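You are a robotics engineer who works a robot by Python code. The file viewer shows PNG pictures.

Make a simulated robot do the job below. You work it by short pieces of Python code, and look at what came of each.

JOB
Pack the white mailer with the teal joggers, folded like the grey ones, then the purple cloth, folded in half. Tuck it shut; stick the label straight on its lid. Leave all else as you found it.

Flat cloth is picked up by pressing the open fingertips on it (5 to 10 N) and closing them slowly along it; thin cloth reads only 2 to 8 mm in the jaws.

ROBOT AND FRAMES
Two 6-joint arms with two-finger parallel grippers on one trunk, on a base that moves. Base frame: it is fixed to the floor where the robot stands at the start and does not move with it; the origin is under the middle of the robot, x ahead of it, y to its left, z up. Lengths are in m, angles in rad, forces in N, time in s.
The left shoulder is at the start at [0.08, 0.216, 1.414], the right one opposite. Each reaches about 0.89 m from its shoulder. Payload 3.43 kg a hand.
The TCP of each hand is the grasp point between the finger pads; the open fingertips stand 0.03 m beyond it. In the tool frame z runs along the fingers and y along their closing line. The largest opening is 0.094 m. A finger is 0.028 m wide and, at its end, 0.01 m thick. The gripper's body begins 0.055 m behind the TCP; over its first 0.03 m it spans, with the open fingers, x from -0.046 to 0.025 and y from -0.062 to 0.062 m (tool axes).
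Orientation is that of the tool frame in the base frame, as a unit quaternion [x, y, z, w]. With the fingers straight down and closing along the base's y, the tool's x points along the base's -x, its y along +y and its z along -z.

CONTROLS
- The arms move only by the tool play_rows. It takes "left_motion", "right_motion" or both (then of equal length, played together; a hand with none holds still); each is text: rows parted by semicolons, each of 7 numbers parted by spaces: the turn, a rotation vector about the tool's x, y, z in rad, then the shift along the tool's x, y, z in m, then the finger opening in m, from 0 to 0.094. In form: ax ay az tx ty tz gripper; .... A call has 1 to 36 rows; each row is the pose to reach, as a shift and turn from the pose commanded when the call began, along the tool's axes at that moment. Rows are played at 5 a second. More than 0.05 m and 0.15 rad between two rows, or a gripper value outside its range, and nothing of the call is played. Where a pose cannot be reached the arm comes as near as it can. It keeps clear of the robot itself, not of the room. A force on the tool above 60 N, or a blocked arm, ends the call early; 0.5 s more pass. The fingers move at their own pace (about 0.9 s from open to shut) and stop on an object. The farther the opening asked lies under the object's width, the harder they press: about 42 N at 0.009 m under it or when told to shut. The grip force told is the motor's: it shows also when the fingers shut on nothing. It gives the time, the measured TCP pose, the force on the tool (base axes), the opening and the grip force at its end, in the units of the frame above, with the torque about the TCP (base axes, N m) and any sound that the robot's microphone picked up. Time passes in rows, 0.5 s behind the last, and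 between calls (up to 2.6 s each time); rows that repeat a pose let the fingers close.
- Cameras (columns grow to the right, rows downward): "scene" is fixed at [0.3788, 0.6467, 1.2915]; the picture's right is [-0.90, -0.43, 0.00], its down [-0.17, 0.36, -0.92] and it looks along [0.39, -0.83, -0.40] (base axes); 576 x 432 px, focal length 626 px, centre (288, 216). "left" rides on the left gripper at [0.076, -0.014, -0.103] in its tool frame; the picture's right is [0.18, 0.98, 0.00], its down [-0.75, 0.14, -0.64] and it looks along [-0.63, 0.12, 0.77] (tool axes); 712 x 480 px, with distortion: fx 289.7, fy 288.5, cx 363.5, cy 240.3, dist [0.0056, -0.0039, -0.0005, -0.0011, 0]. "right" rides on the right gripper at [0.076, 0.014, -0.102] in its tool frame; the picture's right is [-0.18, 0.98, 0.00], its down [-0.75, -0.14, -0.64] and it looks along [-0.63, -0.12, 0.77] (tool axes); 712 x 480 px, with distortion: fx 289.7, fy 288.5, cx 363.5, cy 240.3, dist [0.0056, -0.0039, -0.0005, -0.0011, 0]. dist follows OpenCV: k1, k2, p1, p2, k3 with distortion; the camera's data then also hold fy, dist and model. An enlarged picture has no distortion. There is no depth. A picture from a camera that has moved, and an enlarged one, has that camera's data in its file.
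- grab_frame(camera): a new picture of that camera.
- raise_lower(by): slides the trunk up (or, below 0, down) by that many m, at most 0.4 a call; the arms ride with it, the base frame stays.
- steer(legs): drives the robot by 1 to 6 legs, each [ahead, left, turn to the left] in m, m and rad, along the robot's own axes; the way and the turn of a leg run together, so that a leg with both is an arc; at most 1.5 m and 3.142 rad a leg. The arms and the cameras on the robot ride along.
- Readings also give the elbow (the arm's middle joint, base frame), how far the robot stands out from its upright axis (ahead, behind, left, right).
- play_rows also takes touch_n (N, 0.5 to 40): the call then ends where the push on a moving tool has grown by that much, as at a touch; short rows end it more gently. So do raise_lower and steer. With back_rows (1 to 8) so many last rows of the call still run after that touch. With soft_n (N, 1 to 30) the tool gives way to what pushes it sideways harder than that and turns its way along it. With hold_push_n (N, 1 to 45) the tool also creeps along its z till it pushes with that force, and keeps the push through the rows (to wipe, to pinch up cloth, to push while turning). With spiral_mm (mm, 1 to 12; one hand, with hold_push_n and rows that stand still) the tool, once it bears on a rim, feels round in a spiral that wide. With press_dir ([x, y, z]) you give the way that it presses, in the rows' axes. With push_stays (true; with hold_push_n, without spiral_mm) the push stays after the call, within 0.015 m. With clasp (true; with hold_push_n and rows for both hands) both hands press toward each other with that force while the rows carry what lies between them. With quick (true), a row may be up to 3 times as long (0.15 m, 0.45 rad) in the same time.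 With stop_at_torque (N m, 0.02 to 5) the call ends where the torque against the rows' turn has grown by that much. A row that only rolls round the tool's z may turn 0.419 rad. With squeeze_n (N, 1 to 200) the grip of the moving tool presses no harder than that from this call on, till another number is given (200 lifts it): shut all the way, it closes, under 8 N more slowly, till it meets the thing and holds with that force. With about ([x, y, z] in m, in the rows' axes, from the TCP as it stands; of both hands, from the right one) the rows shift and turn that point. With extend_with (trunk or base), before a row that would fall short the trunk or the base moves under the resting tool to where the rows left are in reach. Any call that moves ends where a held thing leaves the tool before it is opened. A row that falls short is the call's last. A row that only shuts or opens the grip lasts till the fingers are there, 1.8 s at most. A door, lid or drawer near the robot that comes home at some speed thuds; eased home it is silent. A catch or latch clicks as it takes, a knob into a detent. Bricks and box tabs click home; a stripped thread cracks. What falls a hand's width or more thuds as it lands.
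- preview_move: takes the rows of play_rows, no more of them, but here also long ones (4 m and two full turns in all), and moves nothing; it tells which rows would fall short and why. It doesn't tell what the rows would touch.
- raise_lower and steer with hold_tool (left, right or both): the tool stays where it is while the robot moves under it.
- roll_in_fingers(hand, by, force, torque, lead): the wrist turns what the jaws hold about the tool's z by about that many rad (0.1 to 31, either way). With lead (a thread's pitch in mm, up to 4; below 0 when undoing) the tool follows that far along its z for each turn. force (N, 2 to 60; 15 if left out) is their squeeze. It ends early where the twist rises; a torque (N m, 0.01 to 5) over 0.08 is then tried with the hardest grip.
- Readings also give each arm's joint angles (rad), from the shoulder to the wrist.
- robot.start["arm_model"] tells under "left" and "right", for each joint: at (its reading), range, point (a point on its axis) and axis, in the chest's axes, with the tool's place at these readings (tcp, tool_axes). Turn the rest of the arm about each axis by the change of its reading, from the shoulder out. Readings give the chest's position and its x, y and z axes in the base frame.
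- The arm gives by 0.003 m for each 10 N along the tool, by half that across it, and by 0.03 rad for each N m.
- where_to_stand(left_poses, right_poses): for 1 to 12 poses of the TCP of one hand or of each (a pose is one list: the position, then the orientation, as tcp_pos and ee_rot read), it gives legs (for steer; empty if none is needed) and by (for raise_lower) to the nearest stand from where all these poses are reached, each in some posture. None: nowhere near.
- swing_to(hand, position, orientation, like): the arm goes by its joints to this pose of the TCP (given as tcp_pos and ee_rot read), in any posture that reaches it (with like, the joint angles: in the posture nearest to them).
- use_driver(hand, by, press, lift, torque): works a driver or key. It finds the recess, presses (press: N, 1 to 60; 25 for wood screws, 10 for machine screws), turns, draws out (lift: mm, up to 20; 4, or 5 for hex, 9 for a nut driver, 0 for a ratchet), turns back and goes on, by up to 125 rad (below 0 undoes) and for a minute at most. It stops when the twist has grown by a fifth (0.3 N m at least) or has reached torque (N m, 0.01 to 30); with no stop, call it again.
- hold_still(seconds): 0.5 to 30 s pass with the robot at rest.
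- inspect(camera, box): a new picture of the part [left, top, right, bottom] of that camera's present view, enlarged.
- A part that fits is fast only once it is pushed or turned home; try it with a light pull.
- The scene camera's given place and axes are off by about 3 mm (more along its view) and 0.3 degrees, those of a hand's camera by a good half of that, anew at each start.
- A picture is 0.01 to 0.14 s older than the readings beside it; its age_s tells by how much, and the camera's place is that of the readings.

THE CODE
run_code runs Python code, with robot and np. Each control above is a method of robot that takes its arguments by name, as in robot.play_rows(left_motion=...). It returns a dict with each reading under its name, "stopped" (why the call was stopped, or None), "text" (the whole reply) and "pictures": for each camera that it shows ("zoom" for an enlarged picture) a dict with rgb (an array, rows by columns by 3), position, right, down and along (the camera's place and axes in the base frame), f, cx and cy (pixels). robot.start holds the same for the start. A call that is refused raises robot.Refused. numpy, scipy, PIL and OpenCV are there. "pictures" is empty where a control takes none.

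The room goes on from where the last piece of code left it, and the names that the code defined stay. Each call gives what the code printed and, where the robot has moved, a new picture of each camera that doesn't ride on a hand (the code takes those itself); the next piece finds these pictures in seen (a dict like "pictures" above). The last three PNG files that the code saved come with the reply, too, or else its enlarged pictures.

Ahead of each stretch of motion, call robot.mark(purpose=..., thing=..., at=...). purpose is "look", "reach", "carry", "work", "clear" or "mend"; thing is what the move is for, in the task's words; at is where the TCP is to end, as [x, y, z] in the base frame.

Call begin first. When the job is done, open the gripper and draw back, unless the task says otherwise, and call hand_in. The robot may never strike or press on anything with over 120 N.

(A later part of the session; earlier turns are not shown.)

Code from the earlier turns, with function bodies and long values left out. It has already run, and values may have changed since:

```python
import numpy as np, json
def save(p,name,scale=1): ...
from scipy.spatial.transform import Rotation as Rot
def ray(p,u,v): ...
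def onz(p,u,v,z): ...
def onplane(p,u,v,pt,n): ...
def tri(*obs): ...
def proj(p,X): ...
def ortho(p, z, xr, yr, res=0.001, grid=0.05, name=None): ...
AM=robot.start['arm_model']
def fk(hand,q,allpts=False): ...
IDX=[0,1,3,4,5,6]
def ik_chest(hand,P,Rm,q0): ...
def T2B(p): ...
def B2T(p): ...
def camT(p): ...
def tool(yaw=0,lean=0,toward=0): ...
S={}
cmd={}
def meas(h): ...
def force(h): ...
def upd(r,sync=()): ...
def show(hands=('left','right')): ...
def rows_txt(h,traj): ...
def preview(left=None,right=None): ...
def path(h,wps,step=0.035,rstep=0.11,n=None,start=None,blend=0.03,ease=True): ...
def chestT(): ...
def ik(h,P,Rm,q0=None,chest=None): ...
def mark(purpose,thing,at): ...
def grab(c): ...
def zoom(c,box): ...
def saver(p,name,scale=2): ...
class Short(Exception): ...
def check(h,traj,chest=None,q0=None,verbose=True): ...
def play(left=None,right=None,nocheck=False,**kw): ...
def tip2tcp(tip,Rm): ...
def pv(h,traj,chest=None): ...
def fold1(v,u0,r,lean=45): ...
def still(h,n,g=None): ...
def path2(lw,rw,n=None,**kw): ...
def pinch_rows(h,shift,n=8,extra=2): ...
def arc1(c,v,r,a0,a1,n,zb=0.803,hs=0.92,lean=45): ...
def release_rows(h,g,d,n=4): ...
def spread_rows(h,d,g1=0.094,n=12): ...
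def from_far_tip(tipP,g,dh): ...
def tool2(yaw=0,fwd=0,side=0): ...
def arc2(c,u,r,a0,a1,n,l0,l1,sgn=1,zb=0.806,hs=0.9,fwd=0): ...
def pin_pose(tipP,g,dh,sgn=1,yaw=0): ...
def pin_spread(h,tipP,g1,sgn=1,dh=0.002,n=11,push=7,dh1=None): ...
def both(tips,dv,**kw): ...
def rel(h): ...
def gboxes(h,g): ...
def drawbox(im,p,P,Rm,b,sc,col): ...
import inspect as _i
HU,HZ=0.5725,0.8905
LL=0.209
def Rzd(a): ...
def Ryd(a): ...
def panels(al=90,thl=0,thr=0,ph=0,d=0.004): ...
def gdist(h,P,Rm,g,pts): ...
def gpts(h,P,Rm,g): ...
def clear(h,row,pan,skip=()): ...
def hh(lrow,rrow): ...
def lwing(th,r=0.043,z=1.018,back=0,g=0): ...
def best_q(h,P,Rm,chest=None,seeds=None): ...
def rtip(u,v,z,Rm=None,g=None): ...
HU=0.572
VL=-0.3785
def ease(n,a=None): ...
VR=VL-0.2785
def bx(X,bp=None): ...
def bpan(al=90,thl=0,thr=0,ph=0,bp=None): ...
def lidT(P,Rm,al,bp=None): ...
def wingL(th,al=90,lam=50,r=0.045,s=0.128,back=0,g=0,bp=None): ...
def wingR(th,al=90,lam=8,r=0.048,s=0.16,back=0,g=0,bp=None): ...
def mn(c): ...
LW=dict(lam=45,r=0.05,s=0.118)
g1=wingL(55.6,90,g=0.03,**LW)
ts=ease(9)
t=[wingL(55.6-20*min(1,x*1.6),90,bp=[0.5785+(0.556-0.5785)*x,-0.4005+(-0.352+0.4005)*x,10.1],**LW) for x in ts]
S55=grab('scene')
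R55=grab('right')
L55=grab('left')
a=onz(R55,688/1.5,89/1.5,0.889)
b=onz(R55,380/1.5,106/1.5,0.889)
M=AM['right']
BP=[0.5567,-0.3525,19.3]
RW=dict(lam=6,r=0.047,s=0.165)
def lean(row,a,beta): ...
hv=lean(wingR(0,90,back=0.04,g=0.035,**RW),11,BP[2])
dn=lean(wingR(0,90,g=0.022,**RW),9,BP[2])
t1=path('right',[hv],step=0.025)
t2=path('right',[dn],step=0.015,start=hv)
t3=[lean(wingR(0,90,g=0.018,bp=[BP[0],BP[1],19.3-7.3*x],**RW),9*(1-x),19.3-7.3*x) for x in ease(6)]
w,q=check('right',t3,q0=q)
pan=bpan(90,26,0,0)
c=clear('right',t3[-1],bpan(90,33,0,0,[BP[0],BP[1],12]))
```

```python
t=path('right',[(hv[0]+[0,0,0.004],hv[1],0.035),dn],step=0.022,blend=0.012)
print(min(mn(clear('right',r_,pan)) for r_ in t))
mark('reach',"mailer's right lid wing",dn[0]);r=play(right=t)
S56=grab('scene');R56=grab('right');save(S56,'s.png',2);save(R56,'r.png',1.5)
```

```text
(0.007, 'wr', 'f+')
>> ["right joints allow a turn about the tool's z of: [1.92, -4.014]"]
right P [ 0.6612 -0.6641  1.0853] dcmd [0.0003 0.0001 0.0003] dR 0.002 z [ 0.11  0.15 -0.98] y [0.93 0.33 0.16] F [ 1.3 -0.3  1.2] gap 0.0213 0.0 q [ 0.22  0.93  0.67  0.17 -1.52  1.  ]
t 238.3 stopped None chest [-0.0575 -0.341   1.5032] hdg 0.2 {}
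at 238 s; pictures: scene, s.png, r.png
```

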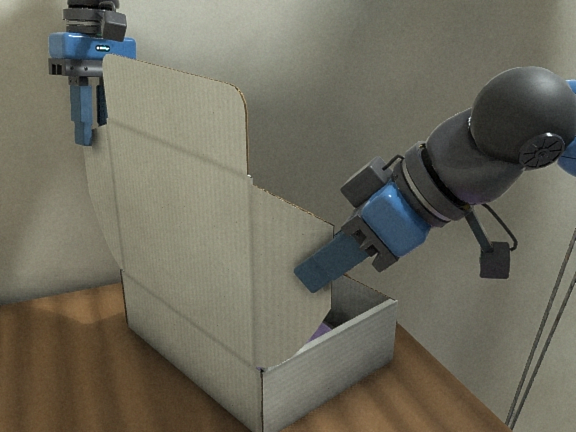

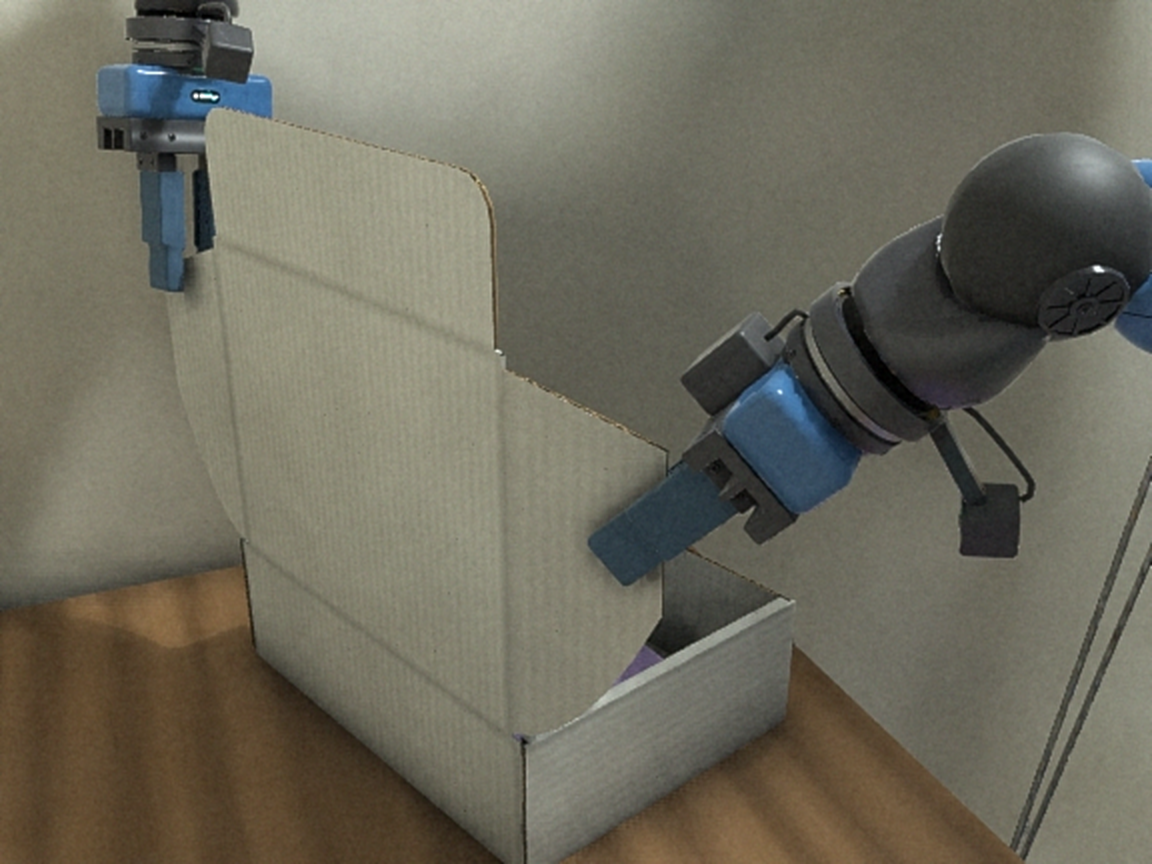

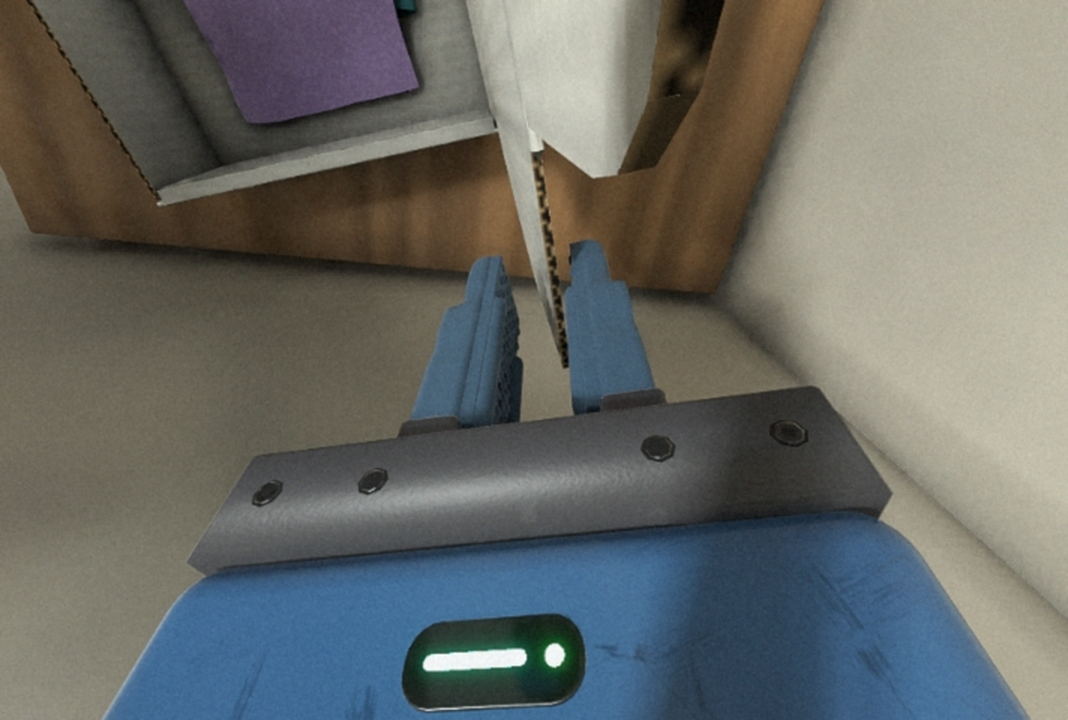

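```python
t3=[lean(wingR(0,90,g=0.022-0.008*x,bp=[BP[0],BP[1],19.3-7.3*x],**RW),9*(1-x),19.3-7.3*x) for x in ease(6)]
t3+=[(t3[-1][0],t3[-1][1],0.0)]*2
mark('work',"mailer's right lid wing",t3[-1][0]);r=play(right=t3,squeeze_n=30)
S57=grab('scene');R57=grab('right');L57=grab('left');save(S57,'s.png',2);save(R57,'r.png',1.5);save(L57,'l.png',1.5)
```

```text
>> ['left_mean force: [0.7, -1.77, -2.23]', 'right_mean force: [0.88, 1.22, 0.07]', "right joints allow a turn about the tool's z of: [1.745, -4.014]"]
right P [ 0.6255 -0.6742  1.0856] dcmd [ 0.0005 -0.0003  0.0003] dR 0.003 z [-0.02  0.1  -0.99] y [0.98 0.21 0.  ] F [1.4 0.6 0. ] gap 0.002 25.7 q [ 0.23  0.88  0.78  0.1  -1.7   1.15]
t 241.9 stopped None chest [-0.0571 -0.341   1.5032] hdg 0.2 {}
at 242 s; pictures: scene, s.png, r.png, l.png
```

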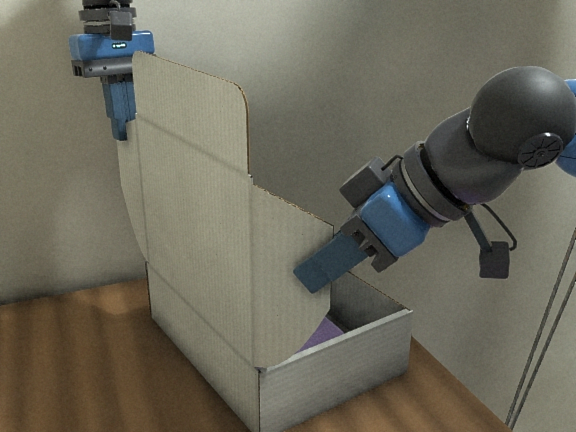

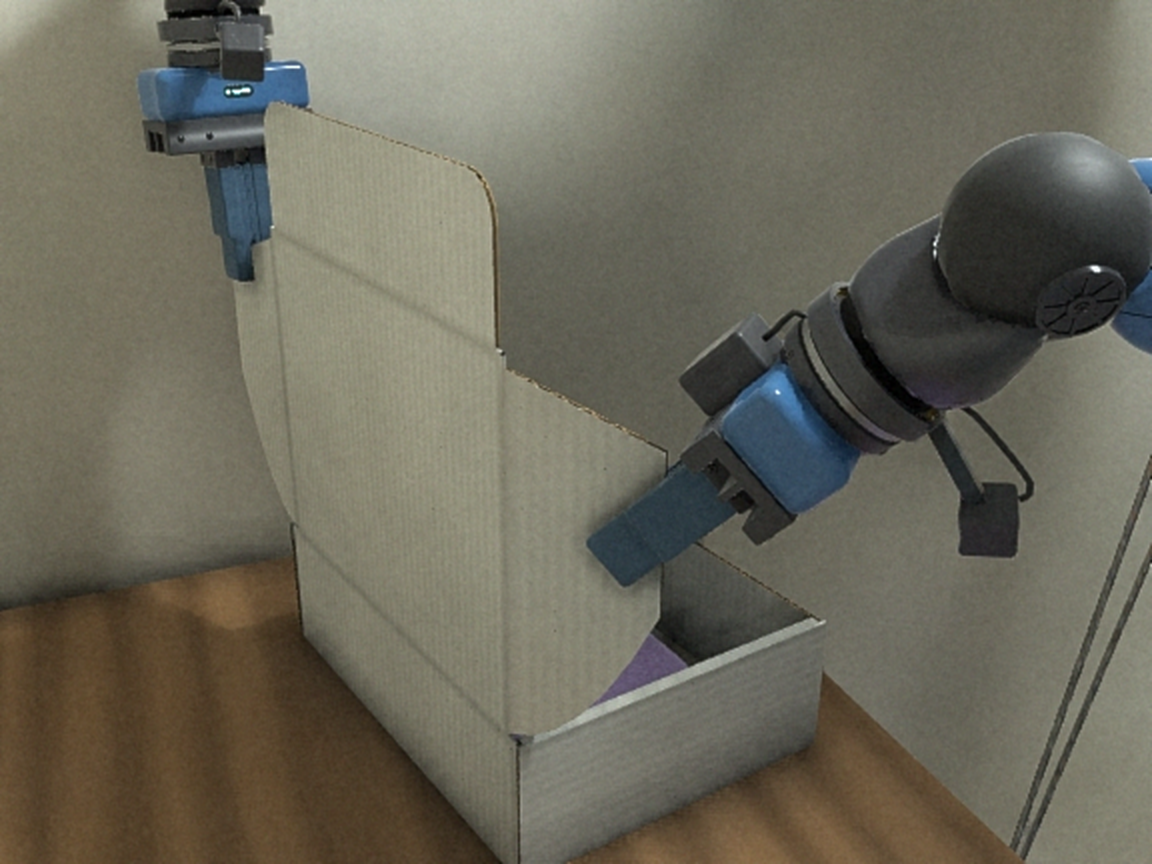

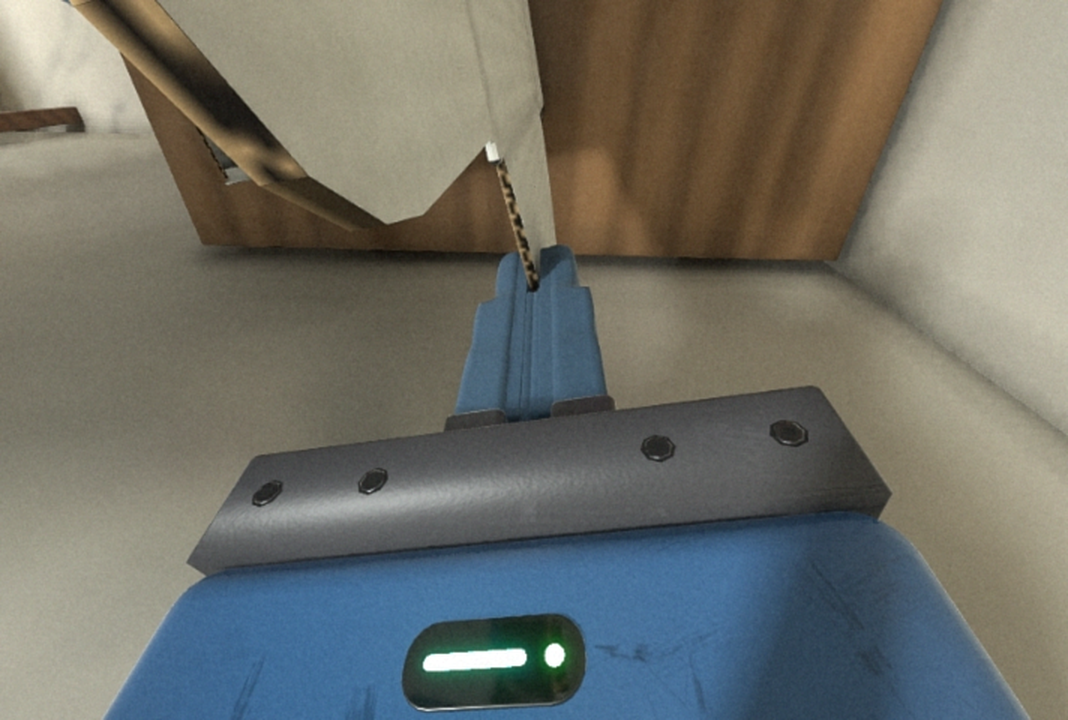

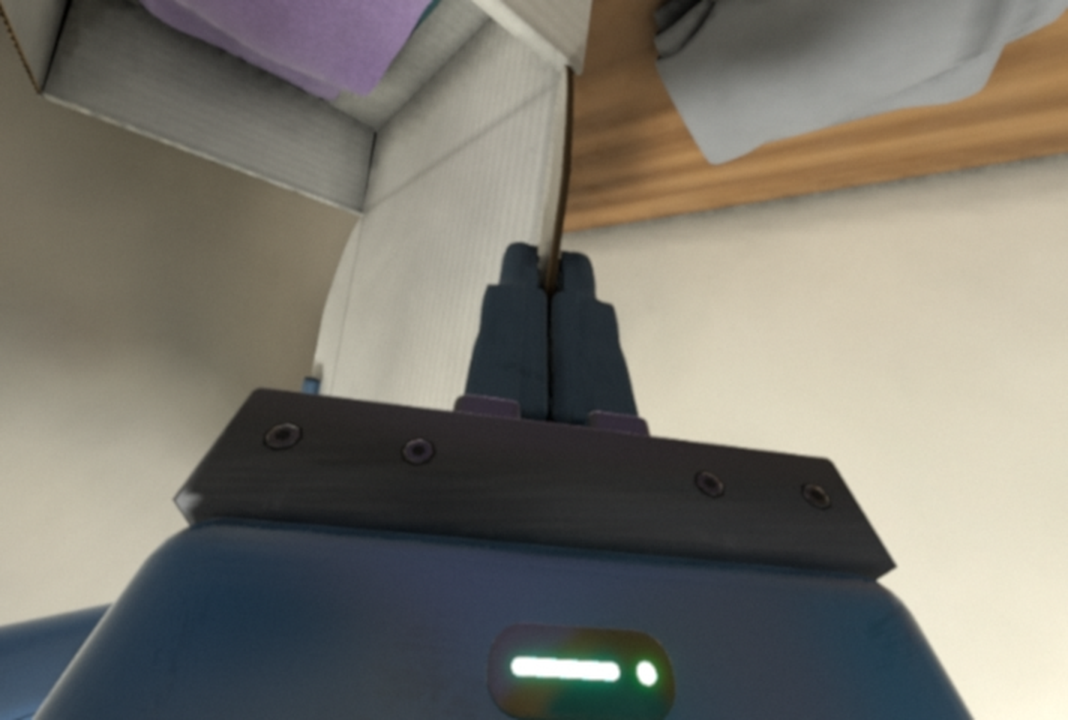

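```python
print('Rroot',tri((R57,497/1.5,161/1.5),(S57,271/2,238/2)),'model',bx([HU,VR-0.001,1.0925],[0.5567,-0.3525,12]))
print('Lroot',onz(S57,507/2,369/2,1.0932),'model',bx([HU,VL+0.002,1.0925],[0.5567,-0.3525,12]))
a=onz(S57,519/2,743/2,0.889);b=onz(S57,824/2,620/2,0.889);c=onz(S57,292/2,524/2,0.889)
print(a,b,c,np.degrees(np.arctan2(*(a-b)[[1,0]])),np.degrees(np.arctan2(*(a-c)[[1,0]]))-90)
BP=[0.5563,-0.3522,12.0]
print(wingL(33.7,90,**LW)[0]-cmd['left'][0],wingR(0,90,**RW)[0]-cmd['right'][0])
B2=[0.559,-0.356,10.0];TH=96
def mixb(a,b,x): return [p+(q_-p)*x for p,q_ in zip(a,b)]
xs=ease(16)
F1=dict(left=[wingL(33.7+(TH-33.7)*x,90,bp=mixb(BP,B2,x),**LW) for x in xs],right=[wingR(TH*x,90,bp=mixb(BP,B2,x),**RW) for x in xs])
F2=dict(left=[wingL(TH,90-44*x,bp=B2,**LW) for x in ease(14)],right=[wingR(TH,90-44*x,bp=B2,**RW) for x in ease(14)])
for h in F1: check(h,F1[h]+F2[h])
print(min(hh(a,b) for a,b in zip(F1['left']+F2['left'],F1['right']+F2['right'])))
print([clear('right',r_,{'t':bpan(90,90,TH*x,0,mixb(BP,B2,x))['tuck']})['t'][0] for r_,x in zip(F1['right'],xs)],min(clear('right',r_,{})['wall'] for r_ in F1['right']+F2['right']))
print(robot.preview_move(left_motion=rows_txt('left',F1['left']+F2['left']),right_motion=rows_txt('right',F1['right']+F2['right']))['text'])
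```

```text
Rroot (array([ 0.6137, -0.6247,  1.0927]), [0.0001, 0.0001]) model [ 0.6148 -0.6259  1.0925]
Lroot [ 0.5578 -0.3482  1.0932] model [ 0.5563 -0.3505  1.0925]
[ 0.5571 -0.3454  0.889 ] [ 0.347  -0.3851  0.889 ] [ 0.6174 -0.6332  0.889 ] 10.71217472625183 11.827238728698731
[ 0.0003 -0.0002 -0.    ] [-0.0004  0.0003  0.    ]
left n 30 err 0.0000 margins [0.85 1.18 0.6  1.12 0.69 0.69] maxdq 0.14 elbow [ 0.07 -0.24  1.14] [ 0.11 -0.14  1.17]
right n 30 err 0.0000 margins [1.42 0.96 0.67 2.3  0.16 0.08] maxdq 0.13 elbow [-0.01 -0.62  1.14] [ 0.32 -0.54  1.3 ]
0.161
[0.008, 0.008, 0.008, 0.009, 0.009, 0.009, 0.009, 0.009, 0.009, 0.01, 0.01, 0.01, 0.01, 0.01, 0.01, 0.011] 0.019
left hand would fall short: row 28, 29, 30 (row 28: the arm would meet the robot's body; short by 0.01 m and 0.07 rad; no clear posture reaches the last pose from here; it does with the base 0.0 m ahead and -0.1 to the left; it does with the tool turned by [-0.157, 0.07, -0.192] rad about the base axes; with extend_with the robot looks for a place from which the rows are in reach)
at 242 s; pictures: scene
```

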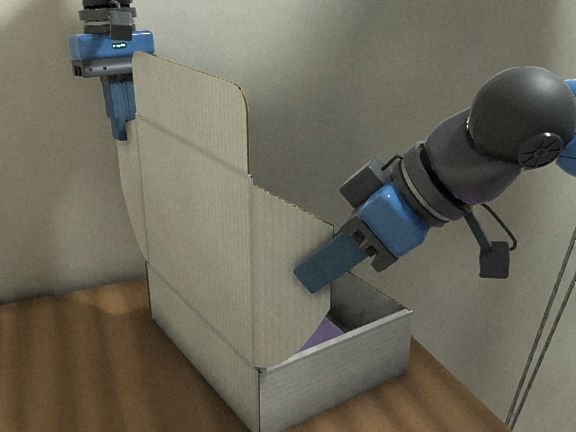

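```python
def lowrows(Bm,Be,thl,thr,al,n=14):
    xs=ease(n)
    return dict(left=[wingL(TH+(thl-TH)*x,90+(al-90)*x,bp=mixb(Bm,Be,x),**LW) for x in xs],right=[wingR(TH+(thr-TH)*x,90+(al-90)*x,bp=mixb(Bm,Be,x),**RW) for x in xs])
for Be,thl,thr,al in(([0.572,-0.36,4],93,93,46),([0.575,-0.365,4],93,93,44),([0.572,-0.355,7],94,94,46)):
    F=lowrows(B2,Be,thl,thr,al)
    print(Be,robot.preview_move(left_motion=rows_txt('left',F1['left']+F['left']),right_motion=rows_txt('right',F1['right']+F['right']))['text'][:150]);check('right',F1['right']+F['right'])
for ch in((-0.11,-0.341,1.503,0),(-0.0576,-0.341,1.42,0),(-0.11,-0.341,1.45,0)):
    print(ch,pv('left',F1['left']+F2['left'],ch)[:150]);check('left',F1['left']+F2['left'],chest=ch)
```

```text
[0.572, -0.36, 4] every row is in reach
right n 30 err 0.0000 margins [1.47 0.89 0.62 2.4  0.16 0.08] maxdq 0.13 elbow [-0.03 -0.62  1.14] [ 0.32 -0.53  1.3 ]
[0.575, -0.365, 4] every row is in reach
right n 30 err 0.0000 margins [1.44 0.88 0.63 2.34 0.16 0.08] maxdq 0.13 elbow [-0.03 -0.62  1.14] [ 0.32 -0.53  1.3 ]
[0.572, -0.355, 7] every row is in reach
right n 30 err 0.0000 margins [1.46 0.94 0.66 2.36 0.16 0.08] maxdq 0.13 elbow [-0.01 -0.62  1.14] [ 0.32 -0.54  1.3 ]
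(-0.11, -0.341, 1.503, 0) every row is in reach
left n 30 err 0.0012 margins [0.96 1.32 0.18 0.99 0.73 0.48] maxdq 0.25 elbow [ 0.05 -0.29  1.15] [ 0.1  -0.15  1.21]
(-0.0576, -0.341, 1.42, 0) left hand would fall short: row 28, 29, 30 (row 28: the arm would meet the robot's body; short by 0.009 m and 0.052 rad; no clear posture reaches the 
left n 30 err 0.0000 margins [0.85 1.22 0.6  1.23 0.5  1.09] maxdq 0.11 elbow [ 0.06 -0.21  1.06] [ 0.12 -0.14  1.08]
(-0.11, -0.341, 1.45, 0) every row is in reach
left n 30 err 0.0000 margins [0.96 1.33 0.83 1.13 0.65 0.92] maxdq 0.13 elbow [ 0.03 -0.22  1.1 ] [ 0.1  -0.15  1.12]
at 242 s; pictures: scene
```

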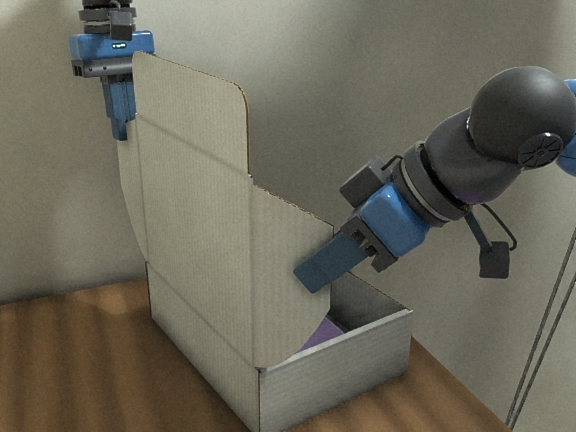

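```python
B3=[0.575,-0.365,4.0];AL=45
F2=lowrows(B2,B3,93.5,93.5,AL)
def lidvec(al):
    a=np.radians(al);return np.array([-np.cos(a),0,np.sin(a)]),np.array([-np.sin(a),0,-np.cos(a)])
def tuckpush(al,ph,fwd=40,t=0.054,off=0.135,gap=0.0,g=0.03,bp=None):
    """right fingertips (camera up) resting on the tuck's outer face at distance t from its crease"""
    bp=BP if bp is None else bp
    e,n=lidvec(al);f=np.radians(ph);td=np.cos(f)*e+np.sin(f)*n;no=np.sin(f)*e-np.cos(f)*n
    Rm=tool2(-180,fwd,0);C=np.array([HU,VL-off,HZ])+LL*e
    lo=-0.014*Rm[:,0]+0.03*Rm[:,2];up=0.014*Rm[:,0]+0.03*Rm[:,2]
    dn=min(lo@no,up@no)
    k=np.clip((ph+(45-al)-(fwd+45)+40)/50,0,1);ref=lo*(1-k)+up*k
    P=C+td*(t-ref@td)+no*(0.001+gap-dn)
    return (bx(P,bp),Rzd(bp[2])@Rm,g)
def lidpress(al,s=0.08,off=0.055,gap=0.0,side=-42,fwd=0,g=0.0,bp=None):
    bp=BP if bp is None else bp
    e,n=lidvec(al);Rm=tool2(-90,fwd,side)
    cs=np.array([[x,y,0.03] for x in(-0.014,0.014) for y in(-g/2-0.01,g/2+0.01)])@Rm.T
    c=cs[np.argmax(cs@n)]
    P=np.array([HU,VL-off,HZ])+s*e-n*(0.001+gap)-c
    return (bx(P,bp),Rzd(bp[2])@Rm,g)
r0=wingR(93.5,AL,bp=B3,g=0.02,**RW);r1=wingR(93.5,AL,bp=B3,g=0.02,back=0.05,**RW)
r2=(r1[0]+[0,-0.04,0],r1[1],0.02);r3=(r1[0]+[0.01,-0.04,0.075],Rzd(4)@tool2(-180,42,0),0.02)
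r4=tuckpush(AL,0,gap=0.02,bp=B3)
RS=path('right',[r1,r2,r3,r4],start=r0,blend=0.015)+[tuckpush(AL,p_,bp=B3) for p_ in range(0,111,10)]+[tuckpush(a_,108,bp=B3) for a_ in range(45,14,-5)]
l0=wingL(93.5,AL,bp=B3,g=0.02,**LW);l1=wingL(93.5,AL,bp=B3,g=0.02,back=0.058,**LW)
l1=(l1[0],Rzd(-12)@l1[1],0.02)
l2=(np.array([0.40,-0.28,0.97]),Rzd(-45)@tool2(0,65,0),0.01);l3=lidpress(AL,gap=0.035,bp=B3)
LS=path('left',[l1,l2,l3,lidpress(AL,bp=B3)],start=l0,blend=0.015)+[lidpress(a_,bp=B3) for a_ in range(40,-1,-5)]
for ch in((-0.0576,-0.341,1.503,0),(-0.12,-0.341,1.503,0),(-0.12,-0.341,1.44,0)):
    print(ch)
    for h,seq in(('right',F1['right'][::3]+F2['right'][::2]+RS),('left',F1['left'][::3]+F2['left'][::2]+LS)):
        w,q=check(h,F1[h],chest=ch,verbose=False);check(h,F2[h]+(RS if h=='right' else LS),chest=ch,q0=q);print('   ',pv(h,seq,ch)[:220])
```

```text
(-0.0576, -0.341, 1.503, 0)
right n 45 err 0.0272 margins [1.25 0.75 0.23 2.28 0.17 0.  ] maxdq 0.17 elbow [-0.09 -0.59  1.14] [ 0.23 -0.51  1.2 ]
    right hand would fall short: row 13, 14, 19, 20, 21, 22, 23, 24, 25, 26, 27, 28, 29, 30, 31, 32, 33, 34, 35, 36 (row 13: the arm would meet the robot's body; short by 0.023 m and 0.0 rad; another posture of the arm reach
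left n 43 err 0.0000 margins [0.86 0.84 0.71 0.32 0.71 0.46] maxdq 1.0 elbow [-0.05 -0.21  1.14] [ 0.24 -0.09  1.21]
    left hand would fall short: row 13, 18, 19, 20, 21, 22, 23, 24, 25 (row 13: the arm would meet the robot's body; short by 0.004 m and 0.017 rad; another posture of the arm reaches the last pose; with extend_with the robo
(-0.12, -0.341, 1.503, 0)
right n 45 err 0.2501 margins [1.11 0.95 0.   1.04 0.62 0.  ] maxdq 1.2 elbow [ 0.12 -0.76  1.18] [ 0.31 -0.52  1.41]
    right hand would fall short: row 1, 2, 19, 20, 21, 22, 23, 24, 25, 26, 27, 28, 29, 30, 31, 32, 33, 34, 35, 36 (row 1: the arm is stretched; short by 0.032 m and 0.017 rad; no clear posture reaches the last pose from here
left n 43 err 0.0134 margins [1.02 1.   0.18 0.   0.81 0.16] maxdq 1.21 elbow [-0.06 -0.26  1.14] [ 0.26 -0.12  1.32]
    left hand would fall short: row 17, 18, 19, 20, 21, 22, 23, 24, 25, 27, 28, 29, 30, 31, 32, 33, 34, 35, 36 (row 17: joint 4 at its end (1 is at the shoulder); short by 0.005 m and 0.035 rad; the last pose is in reach wit
(-0.12, -0.341, 1.44, 0)
right n 45 err 0.2663 margins [1.12 0.85 0.   1.31 0.44 0.  ] maxdq 0.4 elbow [ 0.17 -0.77  1.2 ] [ 0.32 -0.54  1.39]
    right hand would fall short: row 1, 2, 19, 20, 21, 22, 23, 24, 25, 26, 27, 28, 29, 30, 31, 32, 33, 34, 35, 36 (row 1: the arm is stretched; short by 0.025 m and 0.0 rad; no clear posture reaches the last pose from here; 
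left n 43 err 0.0000 margins [1.02 0.95 0.65 0.07 0.66 0.24] maxdq 1.33 elbow [-0.08 -0.23  1.08] [ 0.23 -0.11  1.21]
    left hand would fall short: row 17, 18, 19, 20, 21, 22, 23 (row 17: the arm can't take that pose from this posture; short by 0.011 m and 0.087 rad; another posture of the arm reaches the last pose; with extend_with the r
at 242 s; pictures: scene
```

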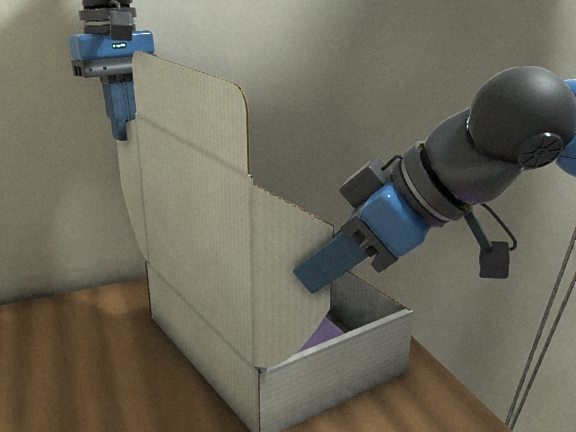

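```python
def qs(h,traj,chest=None,q=None,every=1):
    q=S[h+'_joint angles'] if q is None else q;out=[]
    for i,(P,Rm,g) in enumerate(traj):
        q,e=ik(h,P,Rm,q,chest)
        if every and i%every==0: print(i,P.round(3),np.round(np.array(q)[IDX],2),'%.3f'%e)
    return q
q=qs('left',F1['left'],every=5);q=qs('left',F2['left'],q=q,every=2);print();q=qs('left',LS,q=q,every=2)
print('right');q=qs('right',F1['right'],every=5);q=qs('right',F2['right'],q=q,every=4);print();q=qs('right',RS,q=q,every=3)
```

```text
0 [ 0.504 -0.303  1.03 ] [-0.21  0.08  1.7   0.42 -1.11 -0.6 ] 0.000
5 [ 0.492 -0.326  1.03 ] [-0.41  0.03  1.76 -0.01 -1.    0.01] 0.000
10 [ 0.487 -0.353  1.03 ] [-0.62  0.1   1.68 -0.45 -1.12  0.65] 0.000
15 [ 0.491 -0.376  1.03 ] [-0.73  0.23  1.5  -0.66 -1.31  1.04] 0.000
0 [ 0.489 -0.376  1.029] [-0.73  0.22  1.5  -0.68 -1.29  1.05] 0.000
2 [ 0.475 -0.378  1.019] [-0.78  0.17  1.5  -0.81 -1.21  1.16] 0.000
4 [ 0.462 -0.38   1.007] [-0.83  0.11  1.45 -0.98 -1.12  1.32] 0.000
6 [ 0.45  -0.381  0.992] [-0.88  0.08  1.37 -1.19 -1.06  1.52] 0.000
8 [ 0.44  -0.381  0.976] [-0.91  0.08  1.24 -1.41 -1.03  1.75] 0.000
10 [ 0.432 -0.381  0.958] [-0.94  0.11  1.04 -1.65 -1.06  2.02] 0.000
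12 [ 0.427 -0.38   0.941] [-0.95  0.18  0.79 -1.86 -1.14  2.27] 0.000

0 [ 0.417 -0.381  0.939] [-0.96  0.16  0.81 -1.9  -1.14  2.3 ] 0.000
2 [ 0.371 -0.382  0.94 ] [-1.01 -0.04  1.06 -1.96 -0.99  2.26] 0.000
4 [ 0.378 -0.355  0.948] [-0.81 -0.2   1.34 -2.05 -0.58  2.19] 0.000
6 [ 0.386 -0.328  0.956] [-0.54 -0.29  1.52 -2.54 -0.13  2.54] 0.000
8 [ 0.394 -0.3    0.964] [-0.27 -0.3   1.63 -1.92  0.38  1.79] 0.000
10 [ 0.41  -0.289  0.972] [-0.11 -0.22  1.66 -2.11  0.76  1.88] 0.000
12 [ 0.451 -0.323  0.981] [-0.16 -0.04  1.57 -2.26  0.95  1.94] 0.000
14 [ 0.492 -0.357  0.99 ] [-0.2   0.17  1.4  -2.34  1.12  1.93] 0.000
16 [ 0.533 -0.391  0.999] [-0.25  0.42  1.13 -2.39  1.24  1.85] 0.000
18 [ 0.54  -0.413  0.987] [-0.29  0.55  0.91 -2.42  1.25  1.76] 0.000
20 [ 0.528 -0.414  0.974] [-0.3   0.51  0.93 -2.42  1.23  1.76] 0.000
22 [ 0.52  -0.414  0.963] [-0.31  0.49  0.93 -2.41  1.21  1.75] 0.000
24 [ 0.513 -0.415  0.95 ] [-0.31  0.48  0.9  -2.4   1.18  1.72] 0.000
26 [ 0.51  -0.415  0.937] [-0.31  0.49  0.85 -2.39  1.14  1.69] 0.000
28 [ 0.488 -0.416  0.923] [-0.33  0.43  0.9  -2.39  1.13  1.7 ] 0.000
right
0 [ 0.623 -0.674  1.085] [ 0.23  0.87  0.8   0.1  -1.7   1.18] 0.000
5 [ 0.592 -0.673  1.085] [ 0.24  0.69  1.12  0.11 -1.8   1.76] 0.000
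10 [ 0.567 -0.655  1.085] [ 0.21  0.57  1.35  0.08 -1.84  2.4 ] 0.000
15 [ 0.557 -0.634  1.085] [ 0.16  0.51  1.44  0.02 -1.85  2.93] 0.000
0 [ 0.554 -0.635  1.084] [ 0.16  0.49  1.46  0.03 -1.84  2.93] 0.000
4 [ 0.505 -0.644  1.066] [ 0.23  0.22  1.78  0.12 -1.66  2.89] 0.000
8 [ 0.458 -0.65   1.034] [ 0.32 -0.05  1.93  0.25 -1.3   2.8 ] 0.000
12 [ 0.423 -0.652  0.996] [ 0.41 -0.25  1.89  0.47 -0.88  2.57] 0.000

0 [ 0.413 -0.652  1.   ] [ 0.43 -0.28  1.92  0.5  -0.87  2.54] 0.000
3 [ 0.385 -0.694  1.042] [ 0.62 -0.27  2.07  0.55 -1.13  2.44] 0.000
6 [ 0.396 -0.652  1.105] [ 0.42 -0.21  2.27  0.32 -1.41  2.71] 0.000
9 [ 0.402 -0.553  1.118] [ 0.06 -0.23  2.34  0.11 -1.41  3.  ] 0.008
12 [ 0.391 -0.513  1.109] [-0.02 -0.27  2.34  0.11 -1.36  3.  ] 0.026
15 [ 0.377 -0.514  1.085] [-0.02 -0.34  2.31  0.12 -1.27  3.  ] 0.024
18 [ 0.369 -0.515  1.055] [-0.02 -0.38  2.25  0.12 -1.16  3.  ] 0.023
21 [ 0.37  -0.515  1.017] [-0.03 -0.39  2.13  0.12 -1.04  3.  ] 0.021
24 [ 0.382 -0.514  1.005] [-0.03 -0.36  2.07  0.12 -1.01  3.  ] 0.021
27 [ 0.362 -0.515  0.956] [-0.04 -0.41  1.95  0.12 -0.85  3.  ] 0.018
30 [ 0.355 -0.516  0.905] [-0.05 -0.39  1.78  0.13 -0.69  3.  ] 0.016
at 242 s; pictures: none, as the robot has not moved
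```

```python
def tuckpush(al,ph,fwd=38,t=0.054,off=0.135,gap=0.0,g=0.0,bp=None,yaw=-165,az=8):
    bp=BP if bp is None else bp
    e,n=lidvec(al);f=np.radians(ph);td=np.cos(f)*e+np.sin(f)*n;no=np.sin(f)*e-np.cos(f)*n
    Rm=Rzd(az)@tool2(yaw,fwd,0);C=np.array([HU,VL-off,HZ])+LL*e
    cs=np.array([[x,y,0.03] for x in(-0.013,0.013) for y in(-g/2-0.008,g/2+0.008)])@Rm.T
    dn=cs@no;w=np.exp(-(dn-dn.min())/0.004);ref=(w[:,None]*cs).sum(0)/w.sum()
    P=C+td*(t-ref@td)+no*(0.001+gap-dn.min())
    return (bx(P,bp),Rzd(bp[2])@Rm,g)
def lidpress(al,s=0.08,off=0.05,gap=0.0,side=-25,fwd=15,yaw=-45,g=0.0,bp=None):
    bp=BP if bp is None else bp
    e,n=lidvec(al);Rm=tool2(yaw,fwd,side)
    cs=np.array([[x,y,0.03] for x in(-0.013,0.013) for y in(-g/2-0.008,g/2+0.008)])@Rm.T
    dn=cs@n;w=np.exp((dn-dn.max())/0.004);ref=(w[:,None]*cs).sum(0)/w.sum()
    P=np.array([HU,VL-off,HZ])+(s-ref@e)*e-n*(0.001+gap+dn.max())-np.array([0,ref[1],0])
    return (bx(P,bp),Rzd(bp[2])@Rm,g)
def seqs(B3,AL=45):
    r0=wingR(93.5,AL,bp=B3,g=0.02,**RW);r1=wingR(93.5,AL,bp=B3,g=0.02,back=0.05,**RW)
    r2=(r1[0]+[0,-0.035,0.01],r1[1],0.01);r4=tuckpush(AL,0,gap=0.02,bp=B3);r3=(r1[0]+[0.015,-0.025,0.085],r4[1],0.0)
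    RS=path('right',[r1,r2,r3,r4],start=r0,blend=0.015)+[tuckpush(AL,p_,bp=B3) for p_ in range(0,111,10)]+[tuckpush(a_,108,bp=B3) for a_ in range(45,14,-5)]
    l0=wingL(93.5,AL,bp=B3,g=0.02,**LW);l1=wingL(93.5,AL,bp=B3,g=0.02,back=0.058,**LW)
    l2=(l1[0]+[0.0,0.075,0.005],Rzd(7)@tool2(0,75,0),0.01);l2b=(np.array([0.43,-0.30,0.97]),tool2(-10,35,-5),0.0);l3=lidpress(AL,gap=0.03,bp=B3)
    LS=path('left',[l1,l2,l2b,(l3[0]+[0,0.05,0],l3[1],0),l3,lidpress(AL,bp=B3)],start=l0,blend=0.015)+[lidpress(a_,bp=B3) for a_ in range(40,-1,-5)]
    return LS,RS
LS,RS=seqs(B3)
for ch in((-0.0576,-0.341,1.503,0),(-0.10,-0.341,1.503,0),(-0.12,-0.341,1.44,0),(-0.15,-0.341,1.40,0)):
    print(ch)
    for h,Q in(('right',RS),('left',LS)):
        w,q=check(h,F1[h],verbose=False);check(h,F2[h]+Q,chest=ch,q0=q);print('   ',pv(h,[F1[h][8]]+F2[h][::3]+Q[:30],ch)[:200])
```

```text
(-0.0576, -0.341, 1.503, 0)
right n 47 err 0.0000 margins [1.26 0.76 0.24 2.29 0.17 0.08] maxdq 0.12 elbow [-0.08 -0.59  1.14] [ 0.23 -0.51  1.2 ]
    right hand would fall short: row 9, 10 (row 9: the arm would meet the robot's body; short by 0.022 m and 0.0 rad; another posture of the arm reaches the last pose; with extend_with the robot looks for
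left n 44 err 0.0000 margins [0.79 0.94 0.71 0.97 0.71 0.7 ] maxdq 0.25 elbow [-0.01 -0.21  1.14] [ 0.2  -0.1   1.19]
    left hand would fall short: row 8, 9, 10 (row 8: the arm would meet the robot's body; short by 0.024 m and 0.0 rad; another posture of the arm reaches the last pose; with extend_with the robot looks f
(-0.1, -0.341, 1.503, 0)
right n 47 err 0.0000 margins [1.34 0.88 0.35 2.35 0.26 0.07] maxdq 0.11 elbow [-0.08 -0.59  1.14] [ 0.22 -0.54  1.23]
    every row is in reach
left n 44 err 0.0000 margins [0.91 1.02 0.52 0.87 0.78 0.6 ] maxdq 0.27 elbow [-0.03 -0.24  1.14] [ 0.2  -0.12  1.22]
    every row is in reach
(-0.12, -0.341, 1.44, 0)
right n 47 err 0.0000 margins [1.38 0.92 0.28 2.41 0.14 0.06] maxdq 0.12 elbow [-0.09 -0.6   1.08] [ 0.23 -0.55  1.2 ]
    every row is in reach
left n 44 err 0.0000 margins [0.95 1.02 0.78 1.02 0.65 0.93] maxdq 0.24 elbow [-0.05 -0.23  1.08] [ 0.19 -0.12  1.17]
    every row is in reach
(-0.15, -0.341, 1.4, 0)
right n 47 err 0.0000 margins [1.42 1.01 0.3  2.46 0.13 0.05] maxdq 0.13 elbow [-0.09 -0.61  1.04] [ 0.23 -0.55  1.19]
    every row is in reach
left n 44 err 0.0000 margins [1.02 1.07 0.75 1.09 0.6  1.08] maxdq 0.23 elbow [-0.07 -0.24  1.04] [ 0.19 -0.13  1.16]
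    every row is in reach
at 242 s; pictures: scene
```

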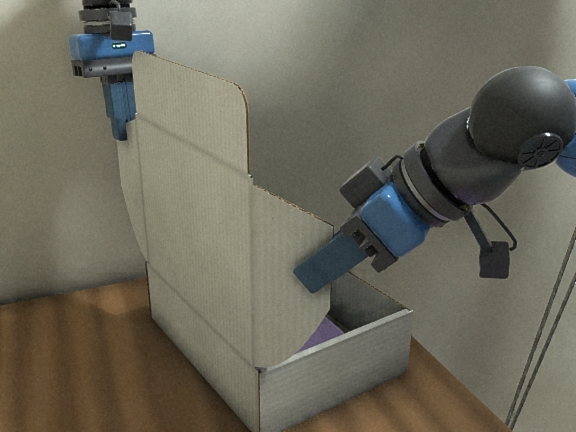

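```python
mark('work',"mailer's lid wings",F1['right'][-1][0]);r=play(**F1)
S58=grab('scene');R58=grab('right');L58=grab('left');save(S58,'s.png',2);save(R58,'r.png',1.5);save(L58,'l.png',1.5)
```

```text
>> ["left joints allow a turn about the tool's z of: [4.014, -1.92]", "right joints allow a turn about the tool's z of: [0.0, -5.934]"]
left P [ 0.4909 -0.3764  1.0298] dcmd [ 0.0004 -0.0007  0.0001] dR 0.007 z [ 0.68  0.19 -0.71] y [-0.27  0.96 -0.  ] F [-2.6 -4.9 -2.3] gap 0.0063 39.6 q [-0.72  0.23  1.5  -0.66 -1.31  1.03]
right P [ 0.5573 -0.6333  1.0859] dcmd [-0.      0.0004  0.0006] dR 0.005 z [ 0.1   0.01 -0.99] y [ 0.08 -1.    0.  ] F [-1.   3.2  0.6] gap 0.002 25.8 q [ 0.16  0.51  1.44  0.02 -1.85  2.92]
t 245.6 stopped None chest [-0.0572 -0.3411  1.5032] hdg -5452.2 {}
at 246 s; pictures: scene, s.png, r.png, l.png
```

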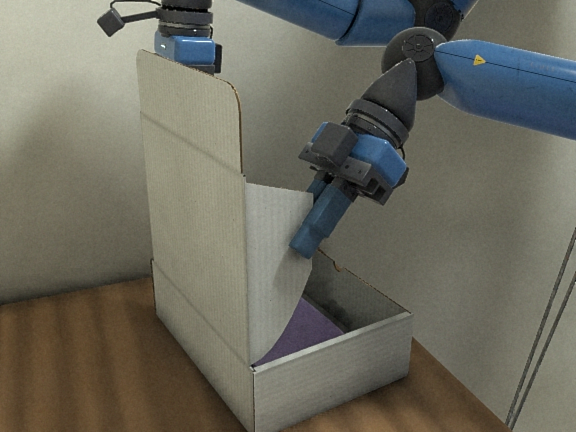

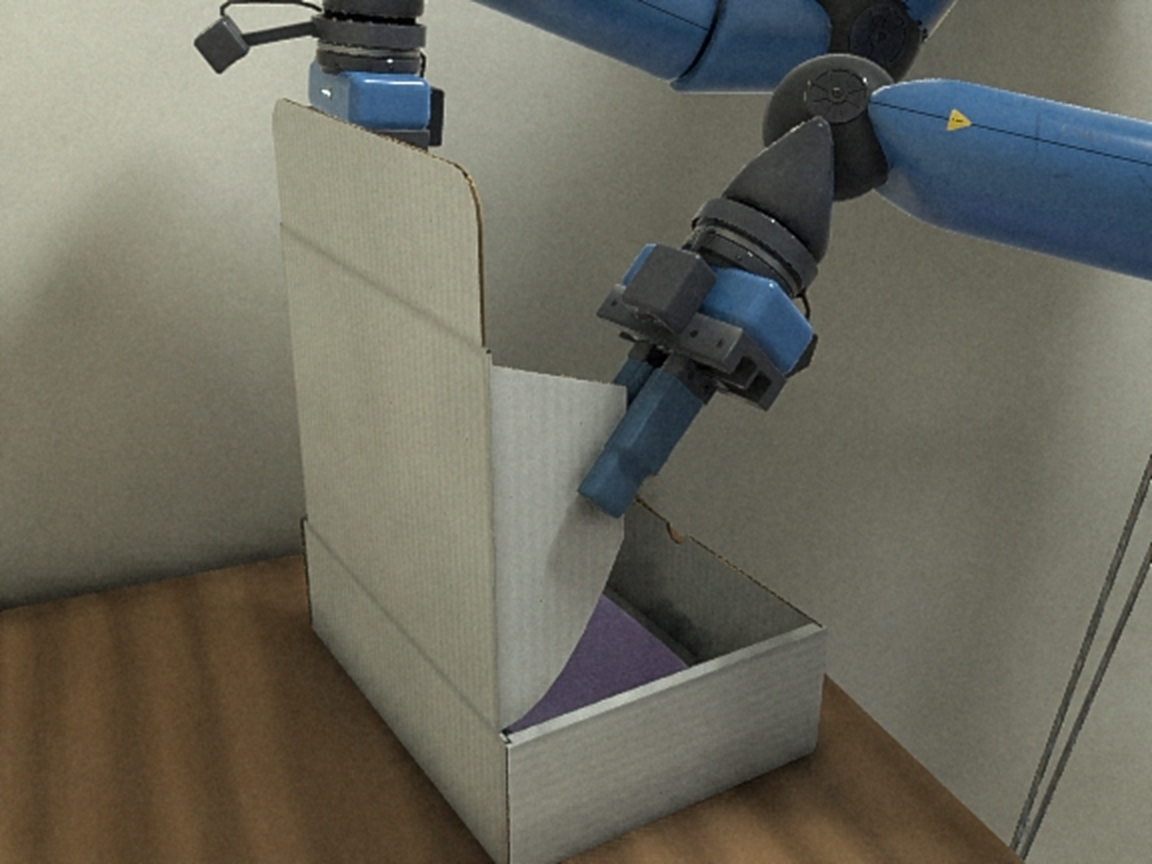

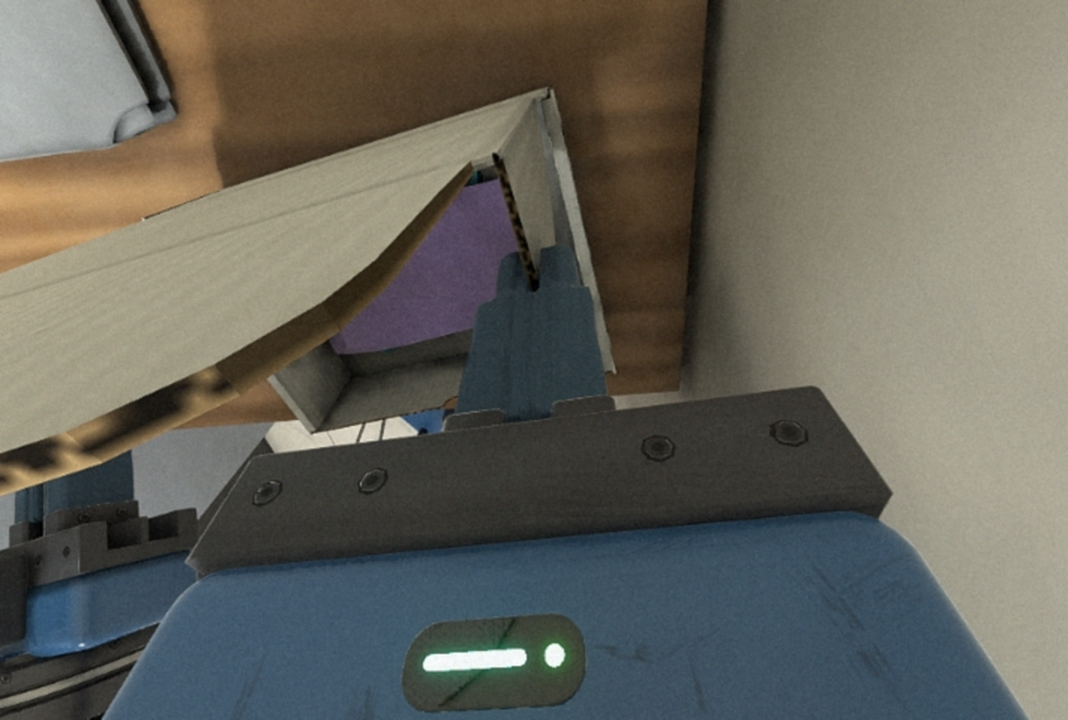

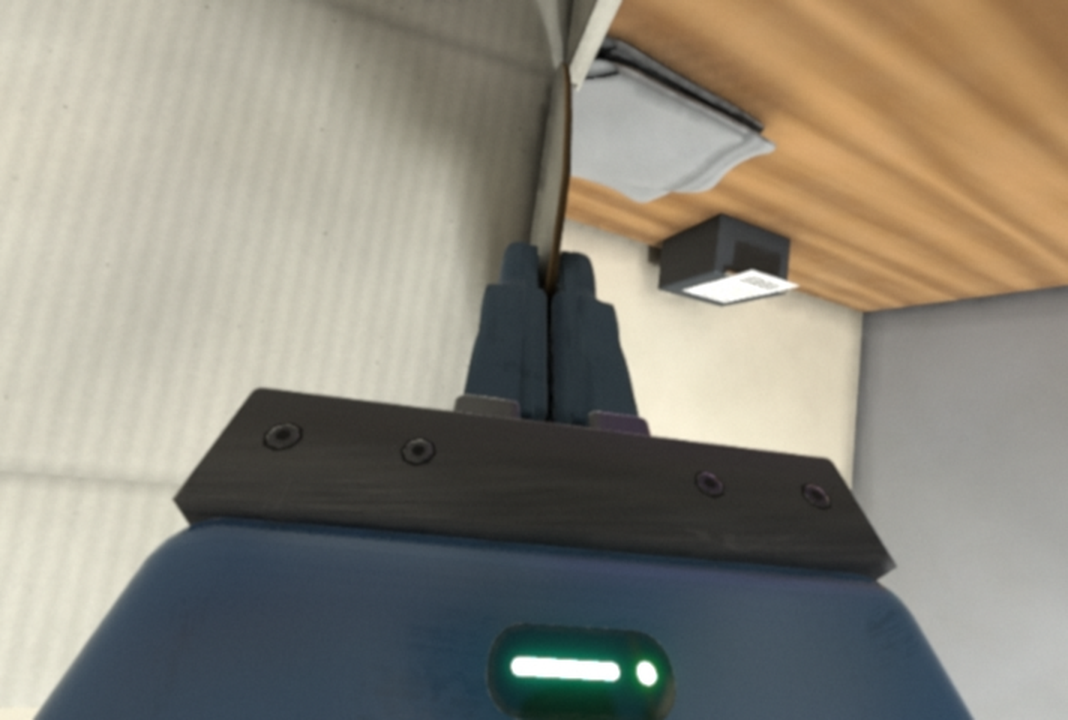

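```python
TH=np.radians(48);TW=96
def lowrows(Bm,Be,thl,thr,al,n=14):
    xs=ease(n)
    return dict(left=[wingL(TW+(thl-TW)*x,90+(al-90)*x,bp=mixb(Bm,Be,x),**LW) for x in xs],right=[wingR(TW+(thr-TW)*x,90+(al-90)*x,bp=mixb(Bm,Be,x),**RW) for x in xs])
print(T2B([1,0,0]),np.cos(TH))
keep={h:cmd[h] for h in cmd}
mark('work',"mailer's lid",cmd['right'][0])
r=robot.steer(legs=[[-0.055,0,0]],hold_tool='both');upd(r,('left','right'));show()
for h in keep: print(h,(meas(h)[0]-keep[h][0]).round(4),np.degrees(Rot.from_matrix(meas(h)[1]@keep[h][1].T).as_rotvec()).round(2))
S59=grab('scene');save(S59,'s.png',2)
```

```text
[0.6691 0.7431 0.    ] 0.6691306063588582
left P [ 0.4906 -0.3756  1.0293] dcmd [0. 0. 0.] dR 0.000 z [ 0.68  0.19 -0.71] y [-0.27  0.96 -0.  ] F [-0.  -5.5 -2.3] gap 0.0063 39.4 q [-0.65  0.36  1.32 -0.64 -1.22  1.  ]
right P [ 0.5572 -0.632   1.0858] dcmd [0. 0. 0.] dR 0.000 z [ 0.1   0.01 -0.99] y [ 0.08 -1.   -0.  ] F [-0.8  1.6  0.6] gap 0.002 25.9 q [ 0.14  0.68  1.15  0.02 -1.73  2.93]
t 247.6 stopped None chest [-0.1125 -0.3411  1.5032] hdg 0.1 {}
left [ 0.     -0.     -0.0004] [-0.28  0.16 -0.08]
right [-0.0001  0.0018  0.0005] [0.02 0.11 0.52]
at 248 s; pictures: scene, s.png
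```

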